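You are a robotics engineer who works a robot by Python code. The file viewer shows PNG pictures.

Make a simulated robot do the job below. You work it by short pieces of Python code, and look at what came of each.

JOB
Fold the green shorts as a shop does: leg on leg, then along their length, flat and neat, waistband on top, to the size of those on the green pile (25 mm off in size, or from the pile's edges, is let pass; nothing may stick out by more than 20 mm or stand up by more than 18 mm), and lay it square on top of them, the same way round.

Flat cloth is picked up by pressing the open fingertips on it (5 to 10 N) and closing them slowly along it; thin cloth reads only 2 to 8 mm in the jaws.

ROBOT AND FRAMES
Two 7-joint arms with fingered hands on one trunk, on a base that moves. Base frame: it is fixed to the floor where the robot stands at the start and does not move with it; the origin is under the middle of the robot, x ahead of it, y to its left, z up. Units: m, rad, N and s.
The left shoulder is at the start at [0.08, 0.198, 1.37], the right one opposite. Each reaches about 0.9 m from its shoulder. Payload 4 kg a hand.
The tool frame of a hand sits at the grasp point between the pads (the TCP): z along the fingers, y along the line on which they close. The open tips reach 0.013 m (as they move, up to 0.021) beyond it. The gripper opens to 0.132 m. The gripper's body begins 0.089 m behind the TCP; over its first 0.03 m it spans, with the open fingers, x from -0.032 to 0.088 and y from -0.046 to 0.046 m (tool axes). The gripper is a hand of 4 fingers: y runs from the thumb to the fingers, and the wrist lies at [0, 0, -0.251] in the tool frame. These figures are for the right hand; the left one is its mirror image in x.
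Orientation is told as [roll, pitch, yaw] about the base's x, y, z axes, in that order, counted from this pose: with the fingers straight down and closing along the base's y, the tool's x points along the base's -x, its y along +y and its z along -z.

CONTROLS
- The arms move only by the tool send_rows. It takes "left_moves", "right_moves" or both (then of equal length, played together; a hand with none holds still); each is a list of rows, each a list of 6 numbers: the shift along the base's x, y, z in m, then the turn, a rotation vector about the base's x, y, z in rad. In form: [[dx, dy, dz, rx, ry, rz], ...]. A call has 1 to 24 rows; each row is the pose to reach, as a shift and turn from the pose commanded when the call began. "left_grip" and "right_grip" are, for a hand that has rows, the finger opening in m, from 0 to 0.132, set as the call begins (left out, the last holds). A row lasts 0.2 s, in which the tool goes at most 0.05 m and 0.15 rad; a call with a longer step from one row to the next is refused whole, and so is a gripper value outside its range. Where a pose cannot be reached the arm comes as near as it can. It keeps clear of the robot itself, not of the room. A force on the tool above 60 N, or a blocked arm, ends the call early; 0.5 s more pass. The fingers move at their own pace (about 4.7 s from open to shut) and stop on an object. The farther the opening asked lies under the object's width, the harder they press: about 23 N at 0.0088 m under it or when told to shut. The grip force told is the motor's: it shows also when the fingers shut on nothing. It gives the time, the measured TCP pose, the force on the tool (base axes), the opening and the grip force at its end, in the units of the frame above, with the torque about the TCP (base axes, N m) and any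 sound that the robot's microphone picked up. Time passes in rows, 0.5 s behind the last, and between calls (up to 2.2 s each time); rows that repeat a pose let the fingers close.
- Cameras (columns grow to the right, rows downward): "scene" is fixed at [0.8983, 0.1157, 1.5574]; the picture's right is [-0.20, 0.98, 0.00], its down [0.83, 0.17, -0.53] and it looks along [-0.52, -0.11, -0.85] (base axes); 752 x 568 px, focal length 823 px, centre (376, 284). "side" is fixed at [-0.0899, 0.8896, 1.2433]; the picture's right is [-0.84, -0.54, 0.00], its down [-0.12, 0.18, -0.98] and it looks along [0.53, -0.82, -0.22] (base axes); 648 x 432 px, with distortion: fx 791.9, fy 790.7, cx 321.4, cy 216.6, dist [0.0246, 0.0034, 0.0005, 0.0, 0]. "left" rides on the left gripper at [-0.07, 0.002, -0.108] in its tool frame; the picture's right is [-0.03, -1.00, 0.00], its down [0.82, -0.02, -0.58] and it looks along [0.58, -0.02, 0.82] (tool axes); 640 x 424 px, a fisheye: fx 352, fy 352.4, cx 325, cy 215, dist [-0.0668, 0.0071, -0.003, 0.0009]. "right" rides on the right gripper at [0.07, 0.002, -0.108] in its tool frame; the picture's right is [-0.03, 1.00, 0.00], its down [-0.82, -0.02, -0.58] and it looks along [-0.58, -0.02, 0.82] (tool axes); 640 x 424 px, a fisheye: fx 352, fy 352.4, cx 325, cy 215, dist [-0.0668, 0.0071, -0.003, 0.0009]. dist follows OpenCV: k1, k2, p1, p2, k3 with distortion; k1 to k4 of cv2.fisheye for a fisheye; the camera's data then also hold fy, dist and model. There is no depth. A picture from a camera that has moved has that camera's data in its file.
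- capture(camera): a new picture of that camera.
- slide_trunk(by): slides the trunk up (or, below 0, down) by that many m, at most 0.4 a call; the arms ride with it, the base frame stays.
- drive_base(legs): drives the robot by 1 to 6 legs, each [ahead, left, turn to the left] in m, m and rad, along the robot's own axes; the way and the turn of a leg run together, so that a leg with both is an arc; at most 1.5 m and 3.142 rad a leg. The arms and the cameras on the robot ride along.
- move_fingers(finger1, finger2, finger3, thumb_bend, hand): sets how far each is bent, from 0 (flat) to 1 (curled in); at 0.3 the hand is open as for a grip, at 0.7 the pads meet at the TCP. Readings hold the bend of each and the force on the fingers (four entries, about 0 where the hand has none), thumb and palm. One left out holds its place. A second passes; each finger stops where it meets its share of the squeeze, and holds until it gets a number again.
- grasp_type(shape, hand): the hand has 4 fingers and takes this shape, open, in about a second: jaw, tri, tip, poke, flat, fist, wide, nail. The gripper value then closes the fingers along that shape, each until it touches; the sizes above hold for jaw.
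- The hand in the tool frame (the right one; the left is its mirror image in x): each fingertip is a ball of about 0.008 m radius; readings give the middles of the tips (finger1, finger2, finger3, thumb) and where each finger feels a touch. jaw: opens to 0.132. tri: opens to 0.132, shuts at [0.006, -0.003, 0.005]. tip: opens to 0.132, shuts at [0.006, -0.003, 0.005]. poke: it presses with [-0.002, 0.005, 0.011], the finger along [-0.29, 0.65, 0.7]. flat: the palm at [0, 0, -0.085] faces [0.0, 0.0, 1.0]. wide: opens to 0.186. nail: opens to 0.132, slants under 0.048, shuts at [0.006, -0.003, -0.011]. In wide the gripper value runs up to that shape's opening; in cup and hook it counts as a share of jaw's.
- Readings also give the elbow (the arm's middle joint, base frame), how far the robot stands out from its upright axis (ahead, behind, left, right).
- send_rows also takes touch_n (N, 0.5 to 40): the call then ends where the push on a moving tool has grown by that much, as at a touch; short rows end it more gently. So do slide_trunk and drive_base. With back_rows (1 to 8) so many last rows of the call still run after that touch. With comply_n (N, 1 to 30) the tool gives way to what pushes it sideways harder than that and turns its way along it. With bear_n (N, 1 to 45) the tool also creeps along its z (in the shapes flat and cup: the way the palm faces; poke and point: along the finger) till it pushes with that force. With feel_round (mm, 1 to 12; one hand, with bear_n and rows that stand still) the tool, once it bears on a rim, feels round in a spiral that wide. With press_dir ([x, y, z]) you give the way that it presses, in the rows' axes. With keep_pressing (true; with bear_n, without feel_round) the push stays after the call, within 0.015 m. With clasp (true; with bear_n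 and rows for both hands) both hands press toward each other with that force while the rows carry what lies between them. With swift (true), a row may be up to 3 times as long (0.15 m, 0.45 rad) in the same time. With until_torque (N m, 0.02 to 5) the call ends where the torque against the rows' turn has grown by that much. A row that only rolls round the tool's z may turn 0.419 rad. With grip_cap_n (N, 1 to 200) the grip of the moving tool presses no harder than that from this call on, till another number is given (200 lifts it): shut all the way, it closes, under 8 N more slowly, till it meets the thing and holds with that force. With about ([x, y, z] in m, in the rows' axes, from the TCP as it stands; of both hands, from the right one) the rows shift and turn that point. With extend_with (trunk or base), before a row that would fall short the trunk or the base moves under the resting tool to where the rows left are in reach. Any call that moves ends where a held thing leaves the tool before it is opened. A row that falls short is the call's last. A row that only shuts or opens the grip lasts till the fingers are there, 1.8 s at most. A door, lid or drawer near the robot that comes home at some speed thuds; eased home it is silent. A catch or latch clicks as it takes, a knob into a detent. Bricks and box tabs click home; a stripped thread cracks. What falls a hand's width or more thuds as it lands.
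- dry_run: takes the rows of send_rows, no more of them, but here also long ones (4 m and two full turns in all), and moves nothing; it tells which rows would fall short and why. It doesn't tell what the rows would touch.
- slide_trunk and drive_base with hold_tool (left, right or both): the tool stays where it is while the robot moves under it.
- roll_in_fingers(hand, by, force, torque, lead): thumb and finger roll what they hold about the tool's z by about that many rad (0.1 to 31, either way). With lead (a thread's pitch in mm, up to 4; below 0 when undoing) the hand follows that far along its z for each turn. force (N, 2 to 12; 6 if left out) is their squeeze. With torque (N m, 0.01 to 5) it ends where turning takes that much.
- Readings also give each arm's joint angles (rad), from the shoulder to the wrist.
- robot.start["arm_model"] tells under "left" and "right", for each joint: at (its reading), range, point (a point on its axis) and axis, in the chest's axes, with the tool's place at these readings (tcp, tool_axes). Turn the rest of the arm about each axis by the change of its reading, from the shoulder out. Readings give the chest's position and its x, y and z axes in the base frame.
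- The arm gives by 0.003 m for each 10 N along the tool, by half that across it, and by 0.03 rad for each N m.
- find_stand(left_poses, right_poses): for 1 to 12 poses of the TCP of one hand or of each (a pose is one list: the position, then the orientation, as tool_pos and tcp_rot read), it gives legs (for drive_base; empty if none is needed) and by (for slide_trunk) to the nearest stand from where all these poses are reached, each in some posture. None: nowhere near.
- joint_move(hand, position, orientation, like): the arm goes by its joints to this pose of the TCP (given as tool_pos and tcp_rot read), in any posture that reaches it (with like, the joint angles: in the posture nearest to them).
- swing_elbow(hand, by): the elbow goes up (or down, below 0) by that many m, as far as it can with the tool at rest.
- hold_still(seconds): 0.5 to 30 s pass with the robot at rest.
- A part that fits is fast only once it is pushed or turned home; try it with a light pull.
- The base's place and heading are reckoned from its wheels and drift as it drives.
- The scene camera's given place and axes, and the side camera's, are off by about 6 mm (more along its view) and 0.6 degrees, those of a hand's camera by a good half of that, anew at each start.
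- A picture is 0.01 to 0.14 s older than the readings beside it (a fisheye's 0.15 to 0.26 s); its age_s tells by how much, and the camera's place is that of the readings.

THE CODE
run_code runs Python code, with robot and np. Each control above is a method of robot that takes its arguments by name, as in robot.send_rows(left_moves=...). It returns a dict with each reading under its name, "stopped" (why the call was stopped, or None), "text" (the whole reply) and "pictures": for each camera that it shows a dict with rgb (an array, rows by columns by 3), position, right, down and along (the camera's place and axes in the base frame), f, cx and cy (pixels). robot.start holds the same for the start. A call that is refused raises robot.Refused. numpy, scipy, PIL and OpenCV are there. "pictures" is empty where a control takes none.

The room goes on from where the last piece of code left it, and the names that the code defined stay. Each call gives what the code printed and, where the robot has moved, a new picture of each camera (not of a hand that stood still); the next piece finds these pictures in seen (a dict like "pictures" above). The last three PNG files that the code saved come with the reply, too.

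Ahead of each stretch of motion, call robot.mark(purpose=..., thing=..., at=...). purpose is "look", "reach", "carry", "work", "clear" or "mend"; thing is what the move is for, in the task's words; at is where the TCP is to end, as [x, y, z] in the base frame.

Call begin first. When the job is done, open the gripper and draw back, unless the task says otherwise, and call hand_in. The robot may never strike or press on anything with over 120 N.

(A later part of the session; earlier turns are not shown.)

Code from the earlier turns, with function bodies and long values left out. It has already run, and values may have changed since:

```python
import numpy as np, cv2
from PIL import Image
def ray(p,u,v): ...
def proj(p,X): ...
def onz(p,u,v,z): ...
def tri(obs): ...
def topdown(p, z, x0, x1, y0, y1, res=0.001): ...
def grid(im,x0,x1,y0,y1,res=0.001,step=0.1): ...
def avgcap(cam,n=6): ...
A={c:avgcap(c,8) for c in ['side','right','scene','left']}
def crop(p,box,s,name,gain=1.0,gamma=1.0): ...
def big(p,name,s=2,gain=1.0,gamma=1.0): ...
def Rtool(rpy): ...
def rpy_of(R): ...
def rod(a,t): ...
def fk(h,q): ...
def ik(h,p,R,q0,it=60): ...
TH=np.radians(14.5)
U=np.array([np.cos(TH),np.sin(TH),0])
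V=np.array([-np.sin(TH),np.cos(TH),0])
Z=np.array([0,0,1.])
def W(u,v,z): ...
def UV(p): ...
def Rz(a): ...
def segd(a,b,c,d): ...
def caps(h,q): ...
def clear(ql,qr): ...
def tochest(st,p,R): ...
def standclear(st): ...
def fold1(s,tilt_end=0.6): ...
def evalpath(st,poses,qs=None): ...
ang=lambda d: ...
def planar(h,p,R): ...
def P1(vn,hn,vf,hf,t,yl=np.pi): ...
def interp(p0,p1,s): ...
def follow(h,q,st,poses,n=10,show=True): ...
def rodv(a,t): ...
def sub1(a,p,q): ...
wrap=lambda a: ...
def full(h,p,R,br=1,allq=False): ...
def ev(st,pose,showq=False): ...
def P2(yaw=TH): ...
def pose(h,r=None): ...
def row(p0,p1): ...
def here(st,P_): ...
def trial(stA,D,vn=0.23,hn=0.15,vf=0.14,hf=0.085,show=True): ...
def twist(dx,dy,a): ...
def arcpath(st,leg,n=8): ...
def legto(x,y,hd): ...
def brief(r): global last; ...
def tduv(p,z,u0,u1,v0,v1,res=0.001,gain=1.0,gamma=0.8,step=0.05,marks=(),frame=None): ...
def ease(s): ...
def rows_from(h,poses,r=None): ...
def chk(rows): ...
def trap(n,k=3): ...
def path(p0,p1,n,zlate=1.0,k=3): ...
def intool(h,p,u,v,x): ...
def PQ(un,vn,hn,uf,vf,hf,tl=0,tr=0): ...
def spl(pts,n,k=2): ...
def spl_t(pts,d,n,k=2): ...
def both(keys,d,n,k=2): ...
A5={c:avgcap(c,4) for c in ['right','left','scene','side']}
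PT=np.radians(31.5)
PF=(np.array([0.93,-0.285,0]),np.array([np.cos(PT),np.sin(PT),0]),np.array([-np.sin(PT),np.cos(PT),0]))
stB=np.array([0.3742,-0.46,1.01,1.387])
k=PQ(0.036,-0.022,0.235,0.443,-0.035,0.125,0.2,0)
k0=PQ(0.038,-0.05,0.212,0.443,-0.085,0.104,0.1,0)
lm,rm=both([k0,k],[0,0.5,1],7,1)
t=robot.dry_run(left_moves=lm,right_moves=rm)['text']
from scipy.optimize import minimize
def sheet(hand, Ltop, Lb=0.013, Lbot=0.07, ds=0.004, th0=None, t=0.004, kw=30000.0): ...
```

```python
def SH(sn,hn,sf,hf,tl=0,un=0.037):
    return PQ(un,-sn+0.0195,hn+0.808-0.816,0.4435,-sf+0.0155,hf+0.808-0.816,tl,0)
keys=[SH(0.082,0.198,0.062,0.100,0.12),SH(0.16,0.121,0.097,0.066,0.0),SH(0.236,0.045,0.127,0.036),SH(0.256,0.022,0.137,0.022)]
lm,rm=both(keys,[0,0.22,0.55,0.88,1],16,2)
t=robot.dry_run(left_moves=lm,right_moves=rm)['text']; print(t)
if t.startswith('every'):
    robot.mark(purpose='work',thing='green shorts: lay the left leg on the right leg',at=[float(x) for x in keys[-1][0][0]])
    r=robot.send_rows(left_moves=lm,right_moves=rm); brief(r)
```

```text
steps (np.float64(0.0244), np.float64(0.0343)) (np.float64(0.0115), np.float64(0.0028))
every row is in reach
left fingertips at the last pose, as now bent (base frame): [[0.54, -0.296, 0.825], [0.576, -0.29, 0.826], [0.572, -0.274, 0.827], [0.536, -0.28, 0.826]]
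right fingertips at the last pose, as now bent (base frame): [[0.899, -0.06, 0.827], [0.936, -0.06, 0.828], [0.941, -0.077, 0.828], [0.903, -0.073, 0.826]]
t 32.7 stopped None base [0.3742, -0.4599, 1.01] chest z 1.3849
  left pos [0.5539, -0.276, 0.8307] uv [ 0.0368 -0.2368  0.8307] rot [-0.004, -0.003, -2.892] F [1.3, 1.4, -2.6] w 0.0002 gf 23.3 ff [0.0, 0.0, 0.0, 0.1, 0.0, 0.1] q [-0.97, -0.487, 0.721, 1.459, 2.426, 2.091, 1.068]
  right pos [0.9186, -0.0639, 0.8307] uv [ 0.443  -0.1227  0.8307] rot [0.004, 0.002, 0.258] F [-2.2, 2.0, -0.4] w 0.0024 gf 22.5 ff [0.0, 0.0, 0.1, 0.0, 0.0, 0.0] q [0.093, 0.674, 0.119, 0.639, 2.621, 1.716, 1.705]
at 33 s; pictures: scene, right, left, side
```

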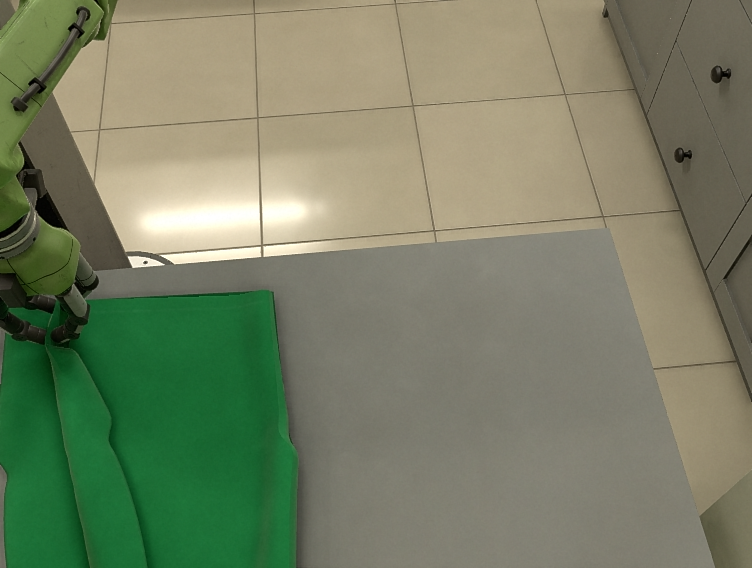

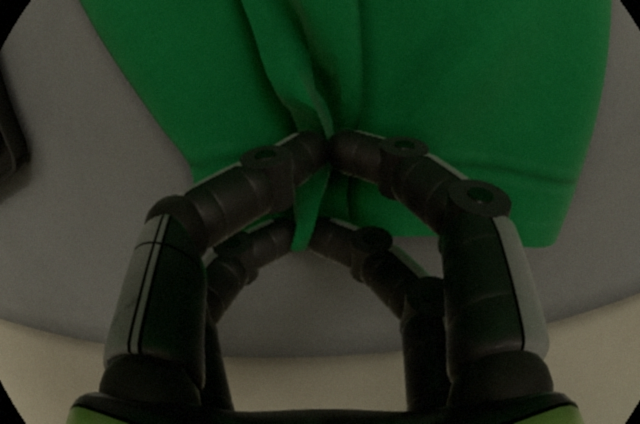

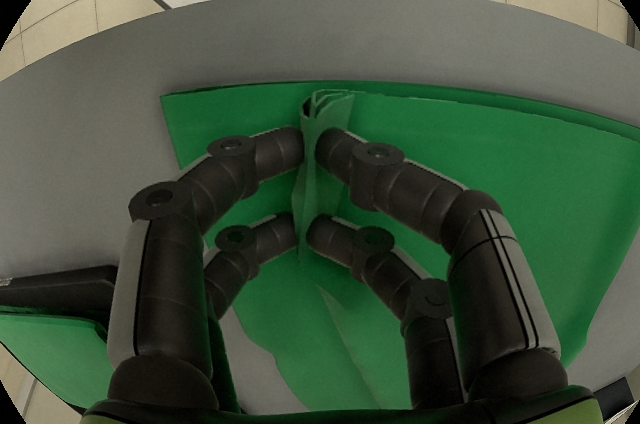

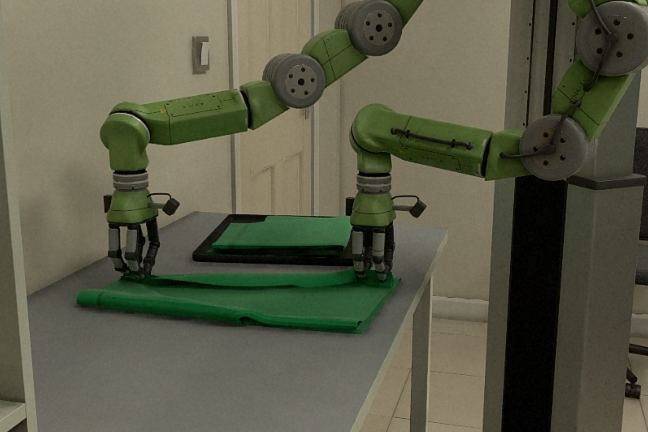

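```python
A6={c:avgcap(c,4) for c in ['right','left','scene','side']}
Image.fromarray(np.hstack([tduv(A6['scene'],0.808,-0.05,0.55,-0.4,0.1,0.001,1.1),tduv(A6['left'],0.808,-0.05,0.55,-0.4,0.1,0.001,1.1),tduv(A6['right'],0.808,-0.05,0.55,-0.4,0.1,0.001,1.6)])).save('c1.png')
crop(A6['side'],(60,200,420,350),4,'c2.png',1.8,0.7)
crop(A6['left'],(140,60,480,424),3,'c3.png',1.5,0.8)
```

```text
at 33 s; pictures: c1.png, c2.png, c3.png
```

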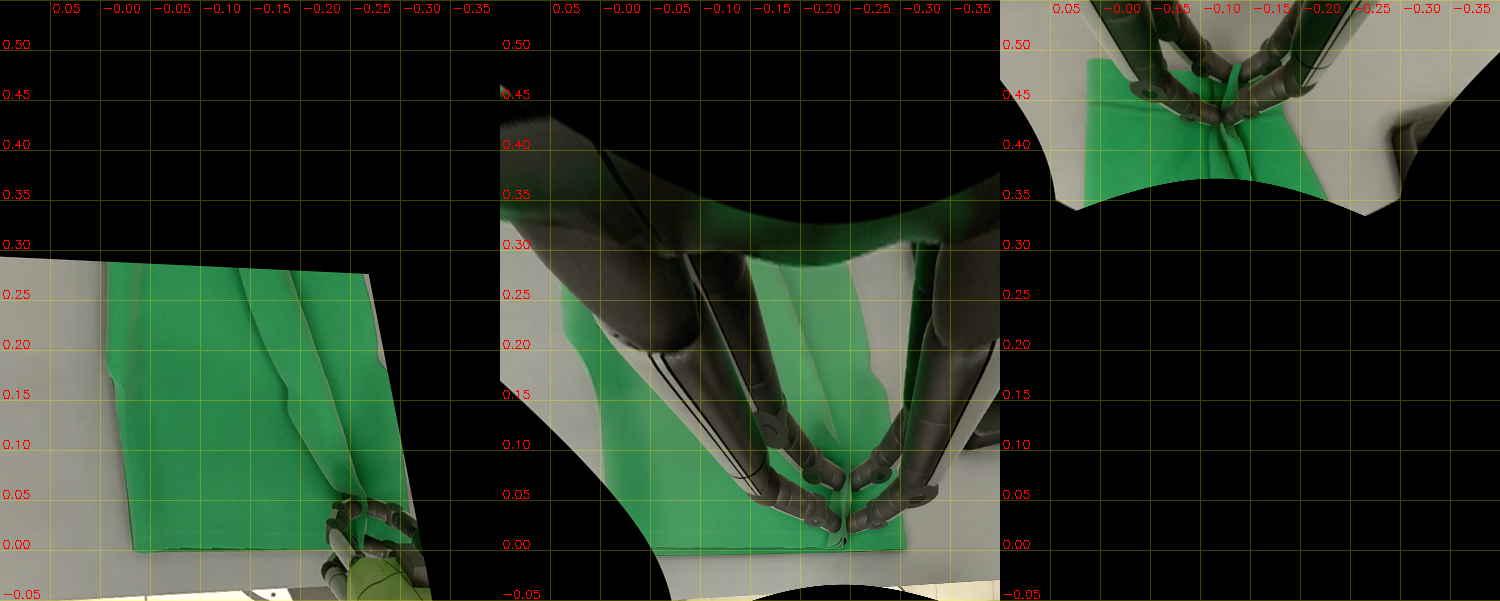

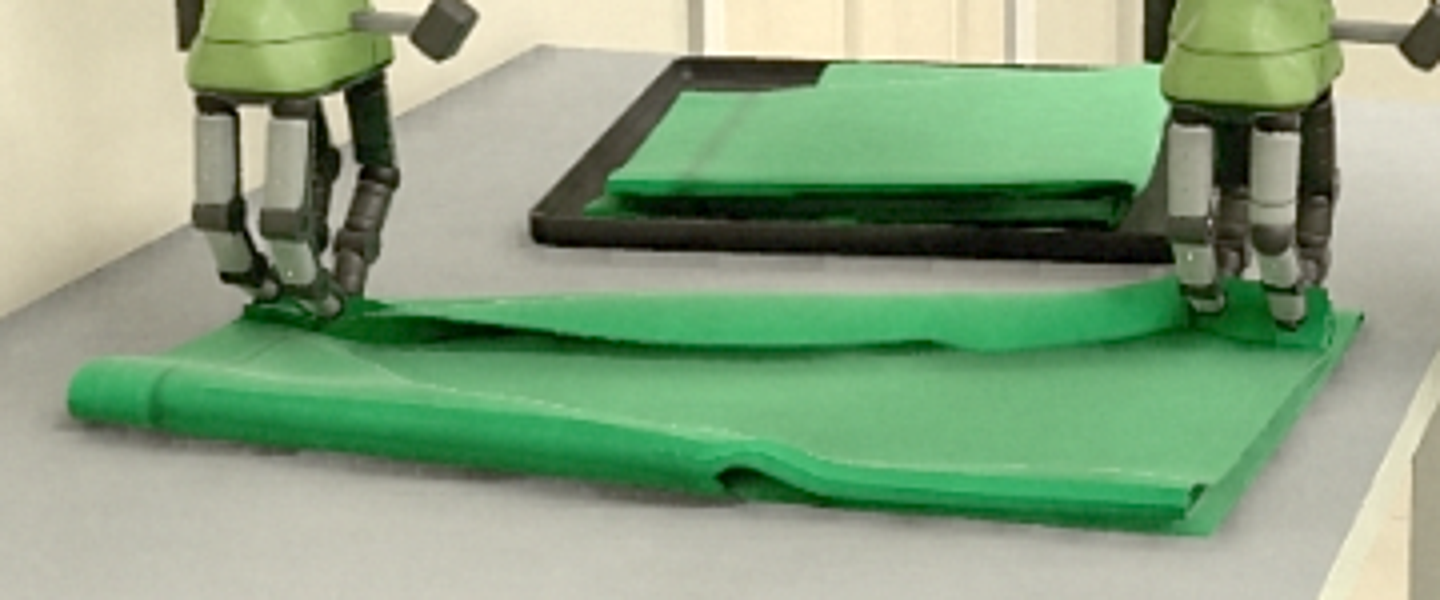

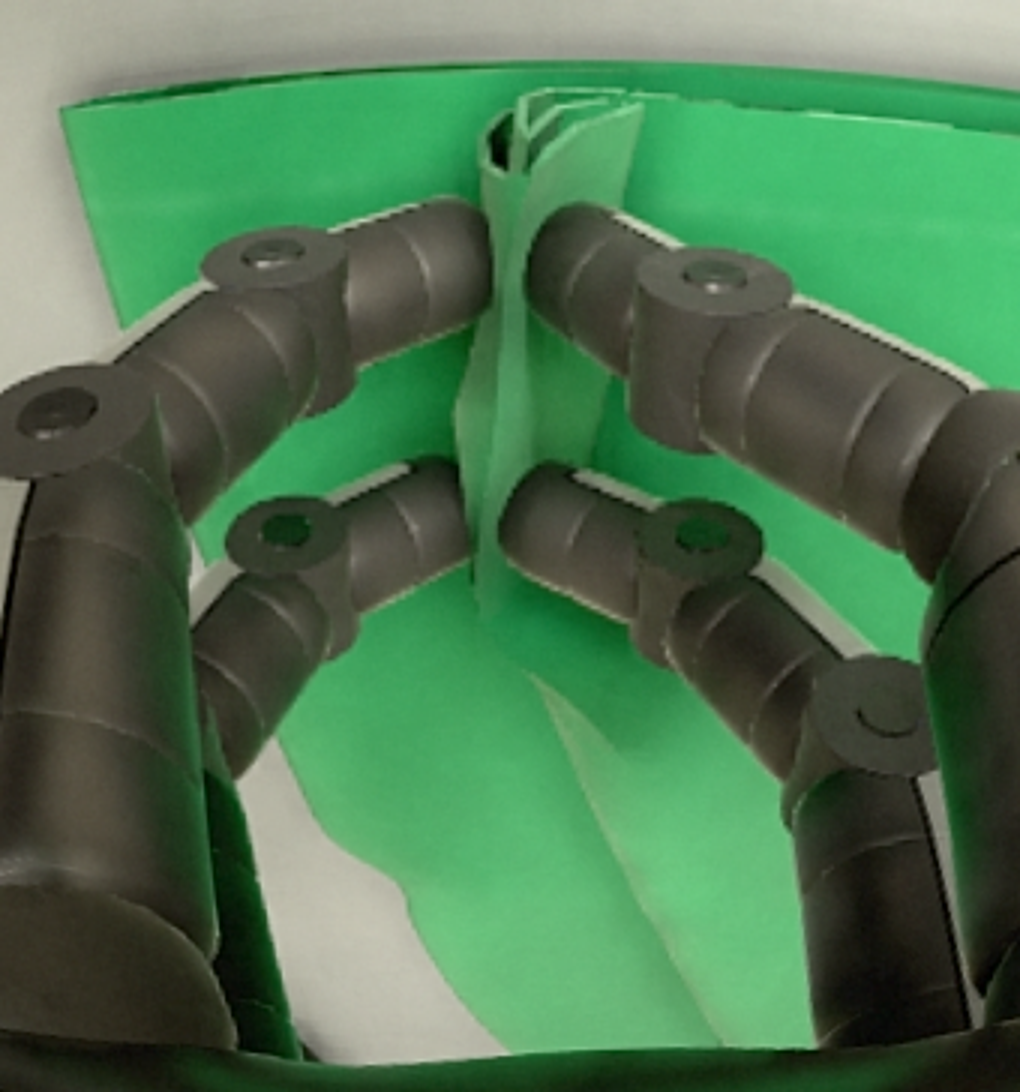

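```python
def off(h,du,dv,dz): p,R=pose(h); return (p+du*U+dv*V+dz*Z,R)
keys=[[off('left',0,-0.004,-0.002),off('right',0,-0.004,-0.002)],[off('left',0,-0.035,-0.005),off('right',0,-0.035,-0.005)],[off('left',0,-0.075,0.0),off('right',0,-0.075,0.0)],[off('left',0,-0.085,0.035),off('right',0,-0.09,0.045)]]
lm,rm=both(keys,[0,0.18,0.5,0.8,1],16,1)
t=robot.dry_run(left_moves=lm,right_moves=rm)['text']; print(t)
if t.startswith('every'):
    robot.mark(purpose='clear',thing='green shorts: let go of the upper leg',at=[float(x) for x in keys[-1][0][0]])
    r=robot.send_rows(left_moves=lm,right_moves=rm,left_grip=0.08,right_grip=0.08); brief(r)
```

```text
steps (np.float64(0.015), np.float64(0.0)) (np.float64(0.0196), np.float64(0.0))
every row is in reach
left fingertips at the last pose, as now bent (base frame): [[0.562, -0.378, 0.86], [0.597, -0.372, 0.861], [0.593, -0.357, 0.862], [0.558, -0.363, 0.861]]
right fingertips at the last pose, as now bent (base frame): [[0.922, -0.147, 0.872], [0.959, -0.148, 0.873], [0.963, -0.164, 0.873], [0.925, -0.161, 0.871]]
t 37.1 stopped None base [0.3742, -0.4599, 1.01] chest z 1.3848
  left pos [0.5755, -0.3585, 0.8654] uv [ 0.037  -0.322   0.8654] rot [-0.002, -0.003, -2.894] F [-0.9, 0.1, -3.8] w 0.08 gf 0.0 ff [0.1, 0.0, 0.0, 0.0, 0.0, 0.0] q [-1.222, -0.412, 0.77, 1.431, 2.335, 2.246, 1.225]
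  right pos [0.9416, -0.1518, 0.8755] uv [ 0.4432 -0.2136  0.8755] rot [0.004, 0.0, 0.258] F [-0.4, -0.2, -4.1] w 0.0804 gf 0.1 ff [0.0, 0.1, 0.0, 0.1, 0.1, 0.1] q [0.236, 0.302, 0.429, 0.972, 2.428, 2.1, 1.37]
at 37 s; pictures: scene, right, left, side
```

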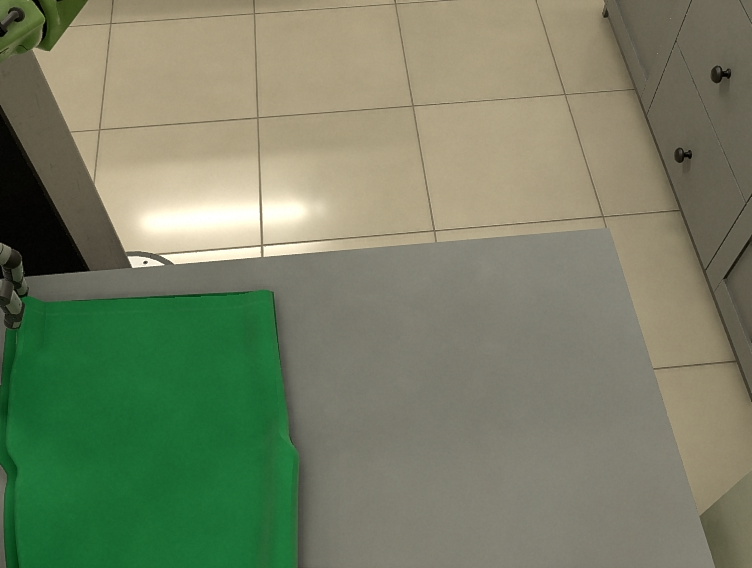

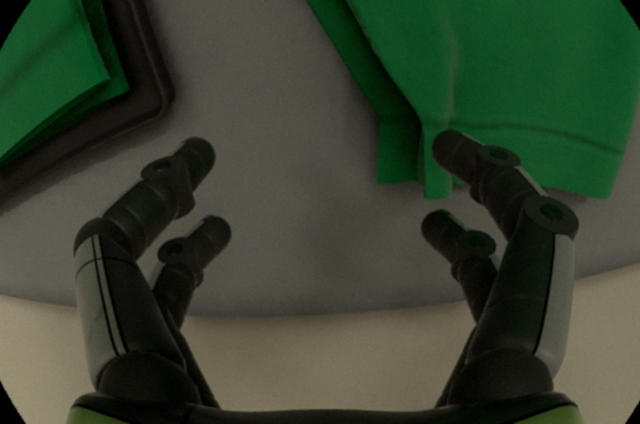

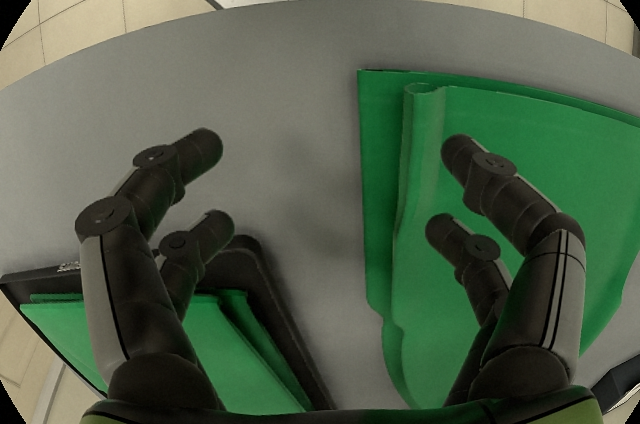

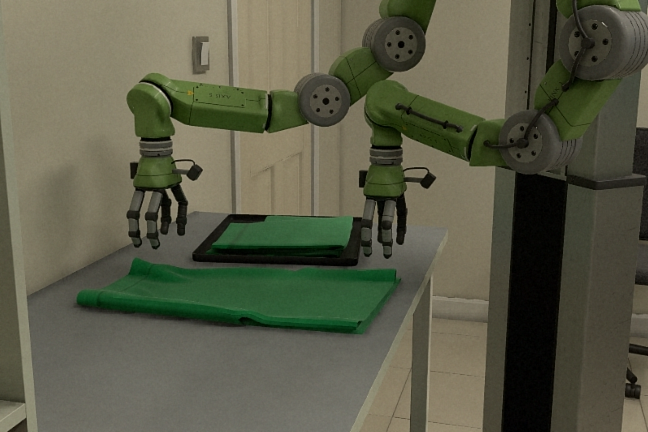

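```python
A7={c:avgcap(c,5) for c in ['right','left','scene','side']}
crop(A7['side'],(60,200,420,350),4,'c1.png',1.8,0.7)
crop(A7['left'],(320,40,640,424),3,'c2.png',1.5,0.8)
crop(A7['right'],(290,0,640,240),4,'c3.png',2.2,0.7)
```

```text
at 37 s; pictures: c1.png, c2.png, c3.png
```

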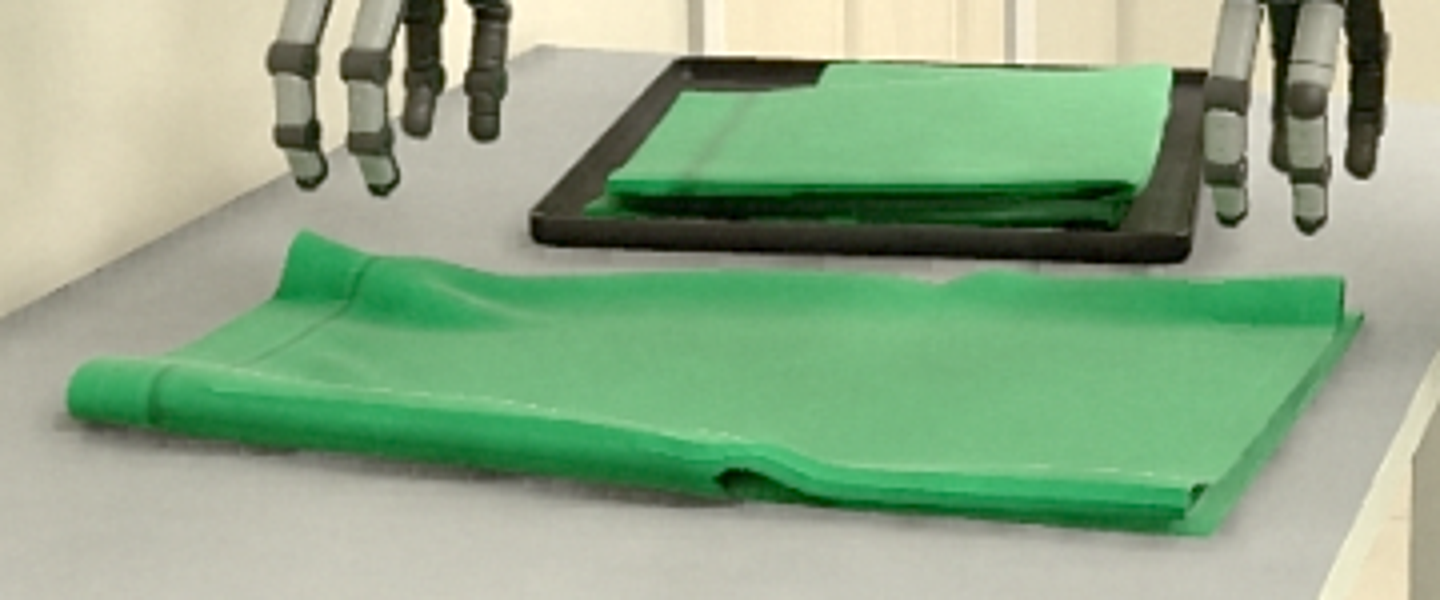

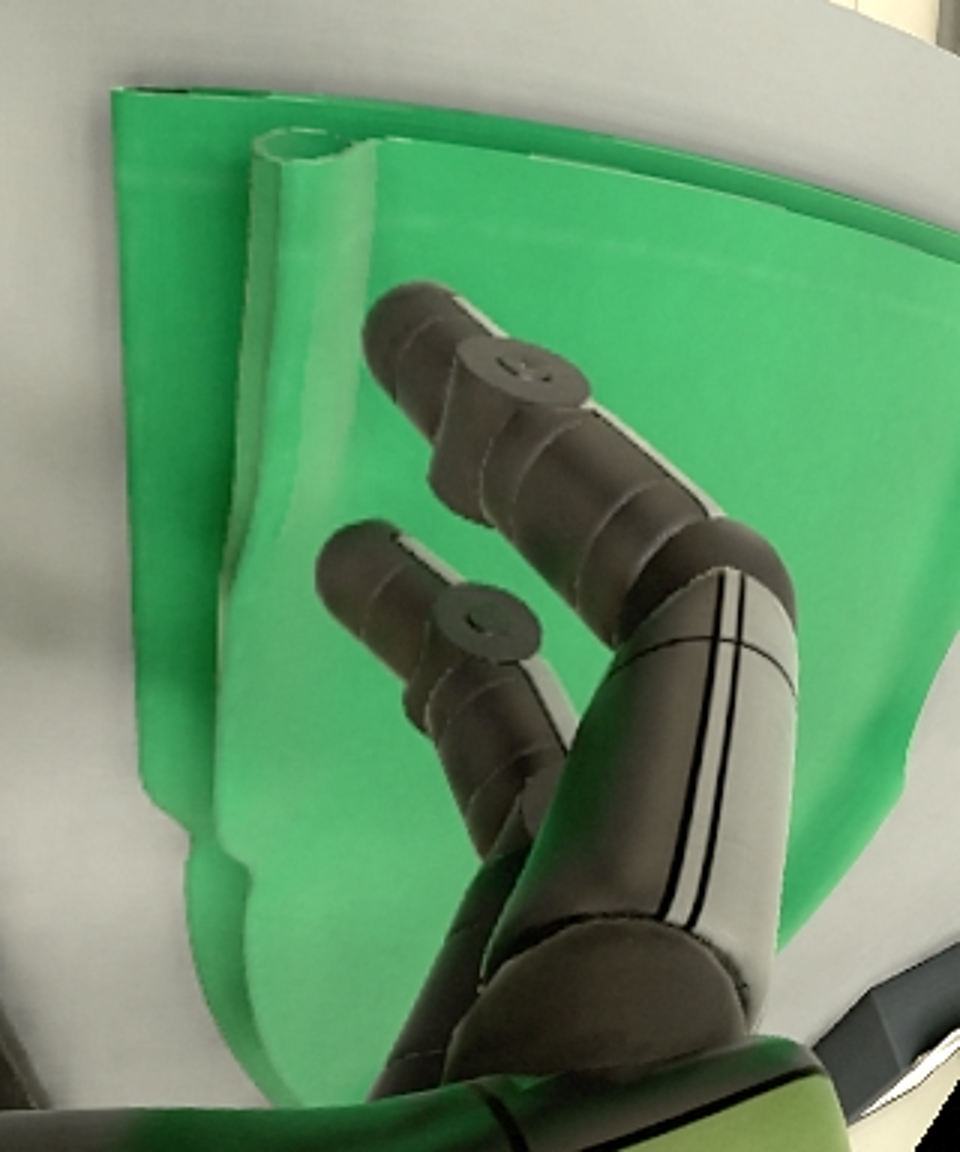

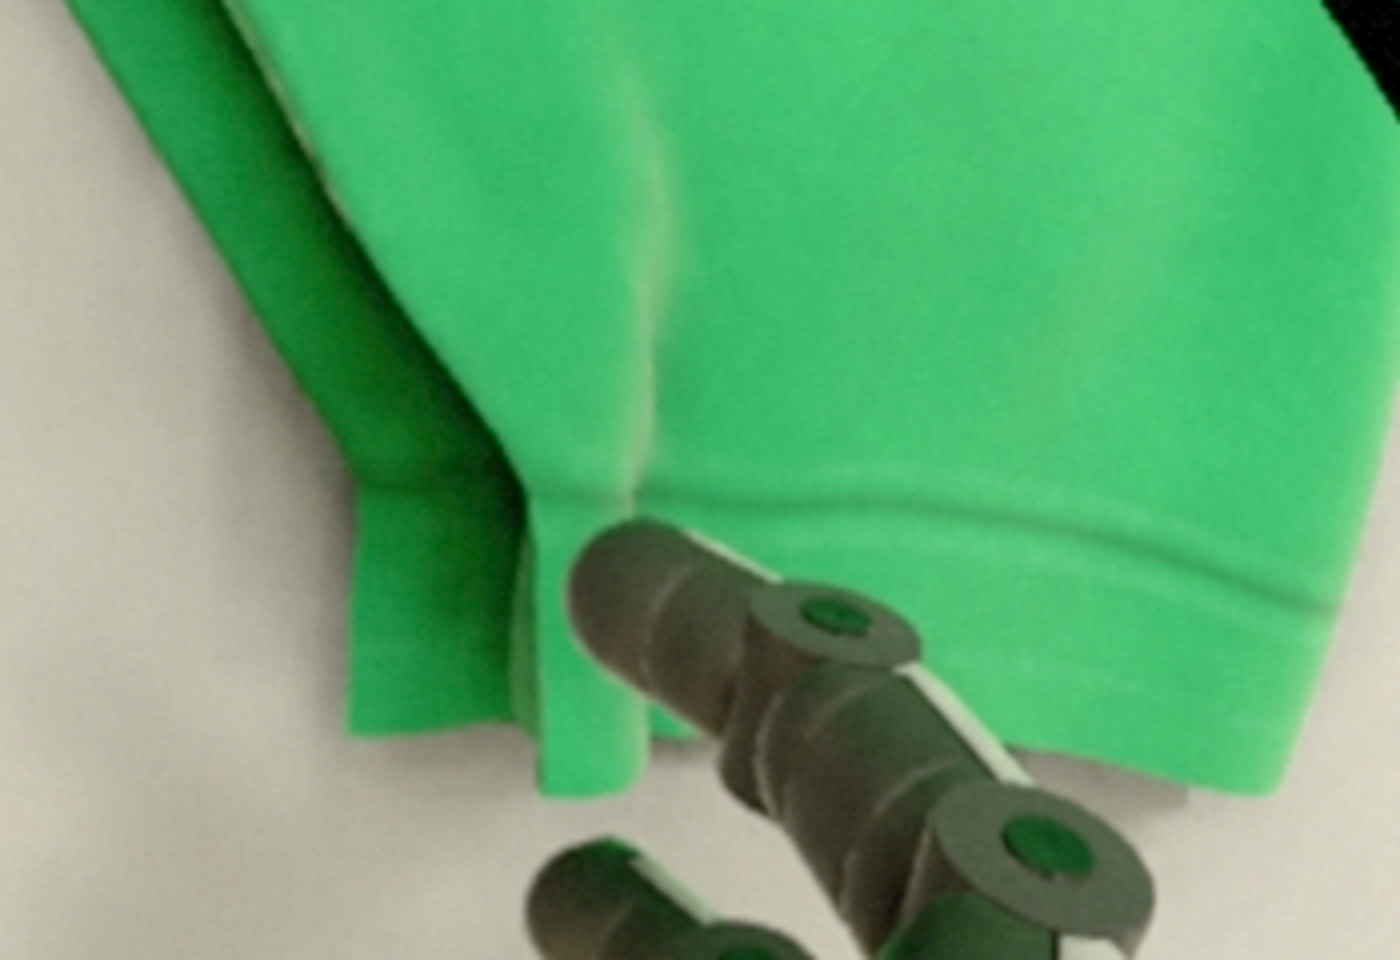

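```python
print('hem base',UV(onz(A7['left'],444,87,0.806)),UV(onz(A7['left'],436,190,0.806)))
print('hem lower corner',UV(onz(A7['left'],358,70,0.804)))
X,e=tri([(A7['left'],320+280/3,40+162/3),(A7['side'],60+1342/4,200+278/4),(A7['scene'],27,296)]); print('hem top',UV(X),e)
X,e=tri([(A7['right'],290+560/4,797/4),(A7['side'],60+303/4,200+231/4)]); print('waist top',UV(X),e)
print('waist base',UV(onz(A7['right'],290+655/4,500/4,0.808)),UV(onz(A7['right'],290+670/4,250/4,0.808)),'lower corner',UV(onz(A7['right'],290+350/4,738/4,0.81)))
X,e=tri([(A7['right'],290+1260/4,795/4),(A7['side'],60+80/4,200+362/4)]); print('roll top',UV(X),e)
for uv in [(280,297),(1335,325),(68,415),(1210,533)]: print(uv,UV(onz(A7['side'],60+uv[0]/4,200+uv[1]/4,0.806)))
Image.fromarray(np.hstack([tduv(A7['scene'],0.808,-0.05,0.55,-0.4,0.1,0.001,1.1),tduv(A7['left'],0.808,-0.05,0.55,-0.4,0.1,0.001,1.1),tduv(A7['right'],0.808,-0.05,0.55,-0.4,0.1,0.001,1.6)])).save('c1.png')
crop(A7['scene'],(0,270,320,568),4,'c2.png',1.5,0.8)
```

```text
hem base [ 0.0059 -0.2625  0.806 ] [ 0.0671 -0.2572  0.806 ]
hem lower corner [ 0.0012 -0.3068  0.804 ]
hem top [ 0.0079 -0.2846  0.837 ] [0.0048, 0.0048, 0.0046]
waist top [ 0.4626 -0.1642  0.8536] [0.0037, 0.0037]
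waist base [ 0.4386 -0.1415  0.808 ] [ 0.4021 -0.1431  0.808 ] lower corner [ 0.4761 -0.1838  0.81  ]
roll top [ 0.4766 -0.0141  0.8342] [0.0053, 0.0053]
(280, 297) [ 0.5108 -0.2126  0.806 ]
(1335, 325) [ 0.022  -0.3268  0.806 ]
(68, 415) [ 0.5025 -0.033   0.806 ]
(1210, 533) [ 0.0057 -0.0507  0.806 ]
at 37 s; pictures: c1.png, c2.png
```

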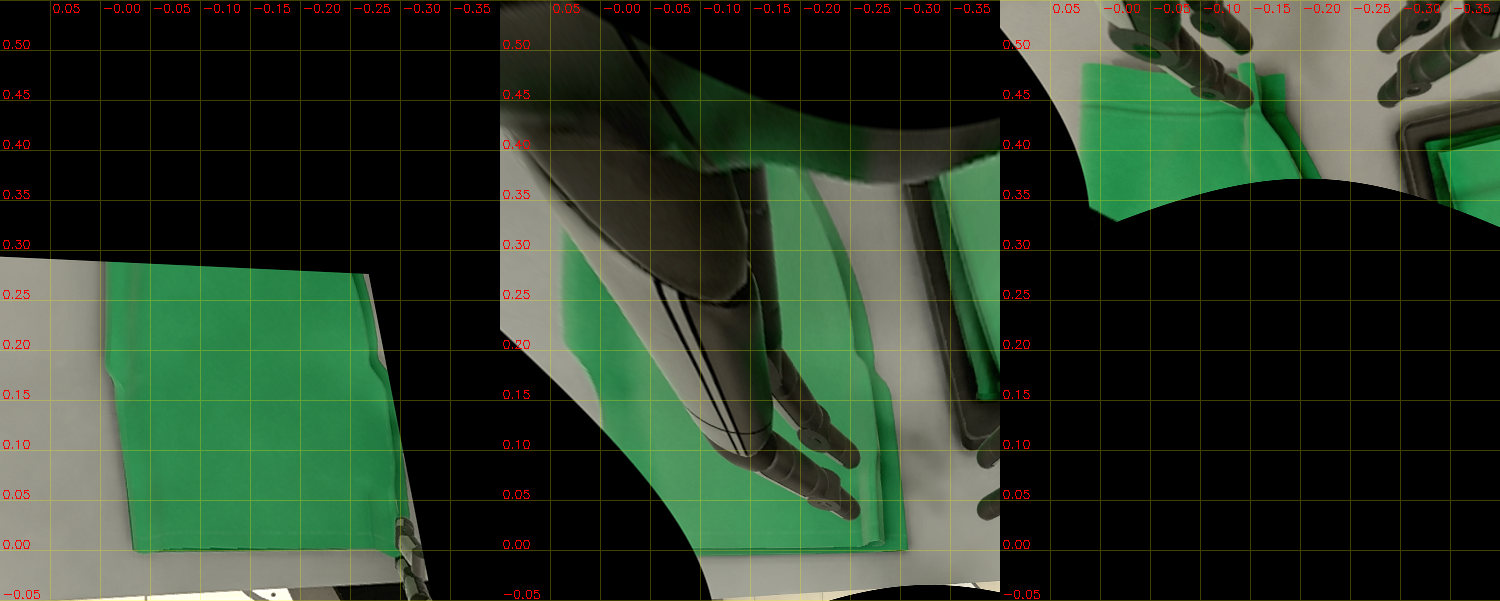

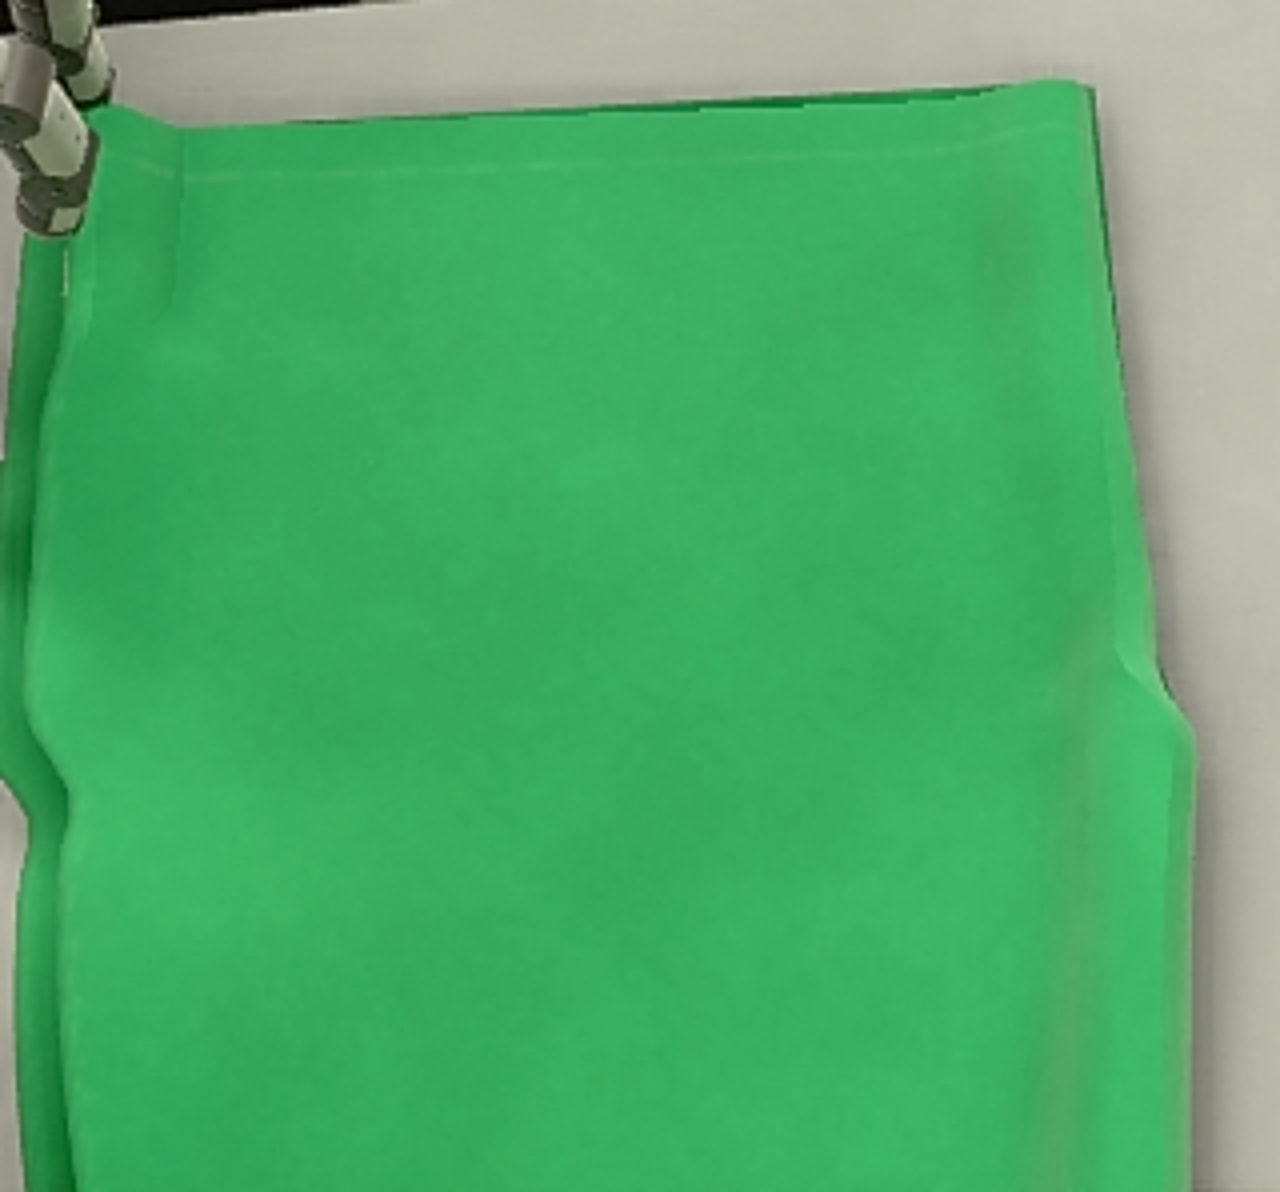

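```python
RL=Rtool([0,0,TH+np.pi]); RR=Rtool([0,0,TH])
def KK(vl,zl,vr,zr): return [(W(0.037,vl-0.048,zl),RL),(W(0.443,vr-0.048,zr),RR)]
keys=[KK(-0.250,0.848,-0.124,0.862),KK(-0.250,0.826,-0.126,0.829),KK(-0.266,0.8225,-0.144,0.825),KK(-0.286,0.8225,-0.165,0.825)]
lm,rm=both(keys,[0,0.25,0.52,0.75,1],12,1)
robot.mark(purpose='work',thing='green shorts: smooth the upper leg\'s edge flat',at=[float(x) for x in keys[-1][0][0]])
r=robot.send_rows(left_moves=lm,right_moves=rm); brief(r)
d=[[*map(float,-s*V),0,0,0] for s in (0,0,0,0.003,0.006,0.007)]
r=robot.send_rows(left_moves=d,right_moves=d,bear_n=4); brief(r)
```

```text
steps (np.float64(0.0128), np.float64(0.0031)) (np.float64(0.0199), np.float64(0.003))
t 40.1 stopped None base [0.3742, -0.4599, 1.01] chest z 1.3848
  left pos [0.5784, -0.3701, 0.8222] uv [ 0.037  -0.334   0.8222] rot [0.0, 0.004, -2.887] F [0.5, 0.7, -4.2] w 0.08 gf 0.1 ff [0.1, 0.0, 0.0, 0.1, 0.0, 0.1] q [-1.253, -0.337, 0.634, 1.384, 2.44, 2.066, 1.372]
  right pos [0.9414, -0.1508, 0.8252] uv [ 0.4433 -0.2126  0.8252] rot [0.005, 0.0, 0.257] F [-0.6, 2.0, -3.0] w 0.0804 gf 0.0 ff [0.1, 0.1, 0.1, 0.0, 0.1, 0.0] q [0.234, 0.372, 0.286, 0.901, 2.541, 1.888, 1.484]
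t 41.8 stopped None base [0.3741, -0.4598, 1.01] chest z 1.3849
  left pos [0.5803, -0.3755, 0.8161] uv [ 0.0374 -0.3397  0.8161] rot [-0.014, 0.007, -2.885] F [-2.4, 4.1, 3.8] w 0.0818 gf 6.2 ff [0.0, 0.0, 0.0, 0.0, 0.1, 0.0] q [-1.278, -0.311, 0.613, 1.36, 2.44, 2.046, 1.408]
  right pos [0.9421, -0.1551, 0.8188] uv [ 0.4429 -0.2169  0.8188] rot [0.014, -0.002, 0.258] F [-2.1, 4.3, 3.4] w 0.082 gf 0.1 ff [0.1, 0.1, 0.1, 0.0, 0.1, 0.0] q [0.246, 0.367, 0.276, 0.902, 2.562, 1.859, 1.485]
at 42 s; pictures: scene, right, left, side
```

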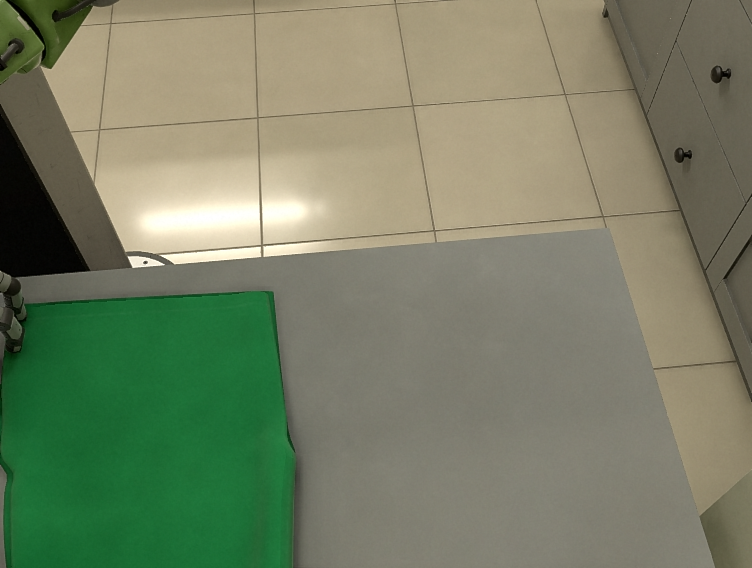

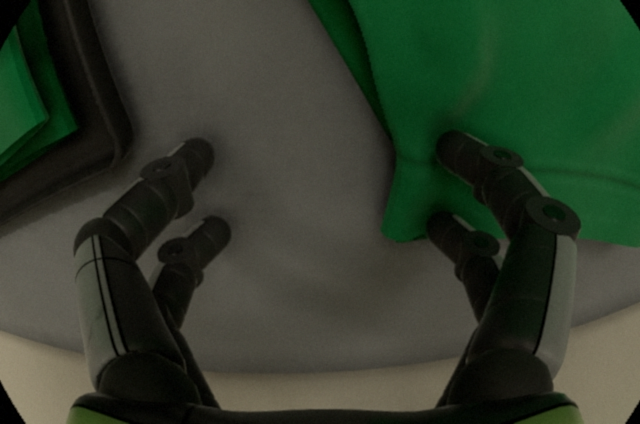

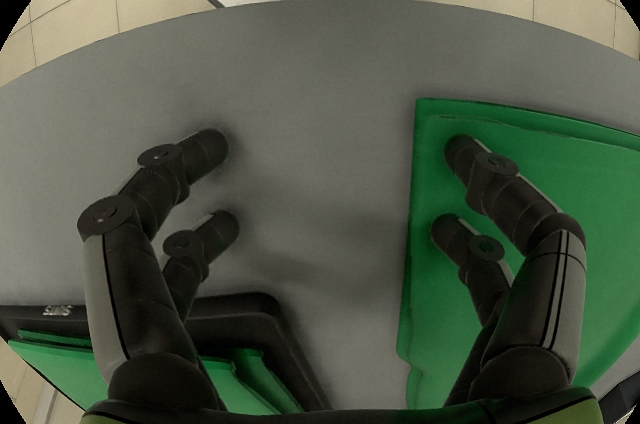

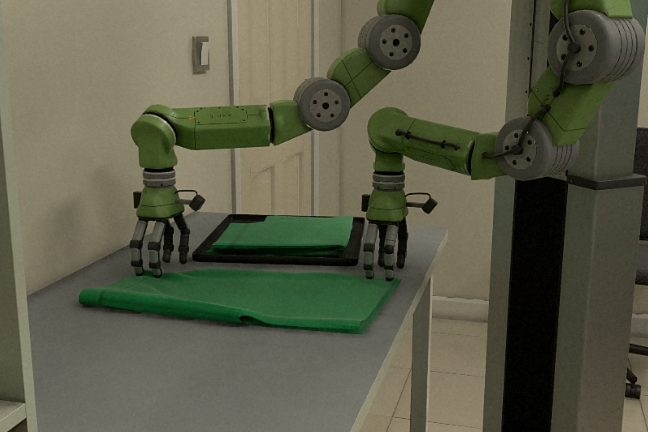

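```python
A8={c:avgcap(c,5) for c in ['right','left']}
def crp(p,box,s,gain=1,gamma=1):
    a=(np.clip(p['rgb']/255*gain,0,1)**gamma*255).astype(np.uint8); im=Image.fromarray(a).crop(box); return np.array(im.resize((im.width*s,im.height*s),Image.BICUBIC))
Image.fromarray(np.vstack([crp(A7['left'],(0,230,330,424),4,1.5,0.7),crp(A8['left'],(0,280,330,424),4,1.5,0.7)])).save('c1.png')
Image.fromarray(np.hstack([crp(A7['right'],(0,0,180,220),4,2.5,0.7),crp(A8['right'],(0,0,180,220),4,2.5,0.7)])).save('c2.png')
crop(A5['left'],(0,140,140,360),6,'c3.png',1.3,0.8)
```

```text
at 43 s; pictures: c1.png, c2.png, c3.png
```

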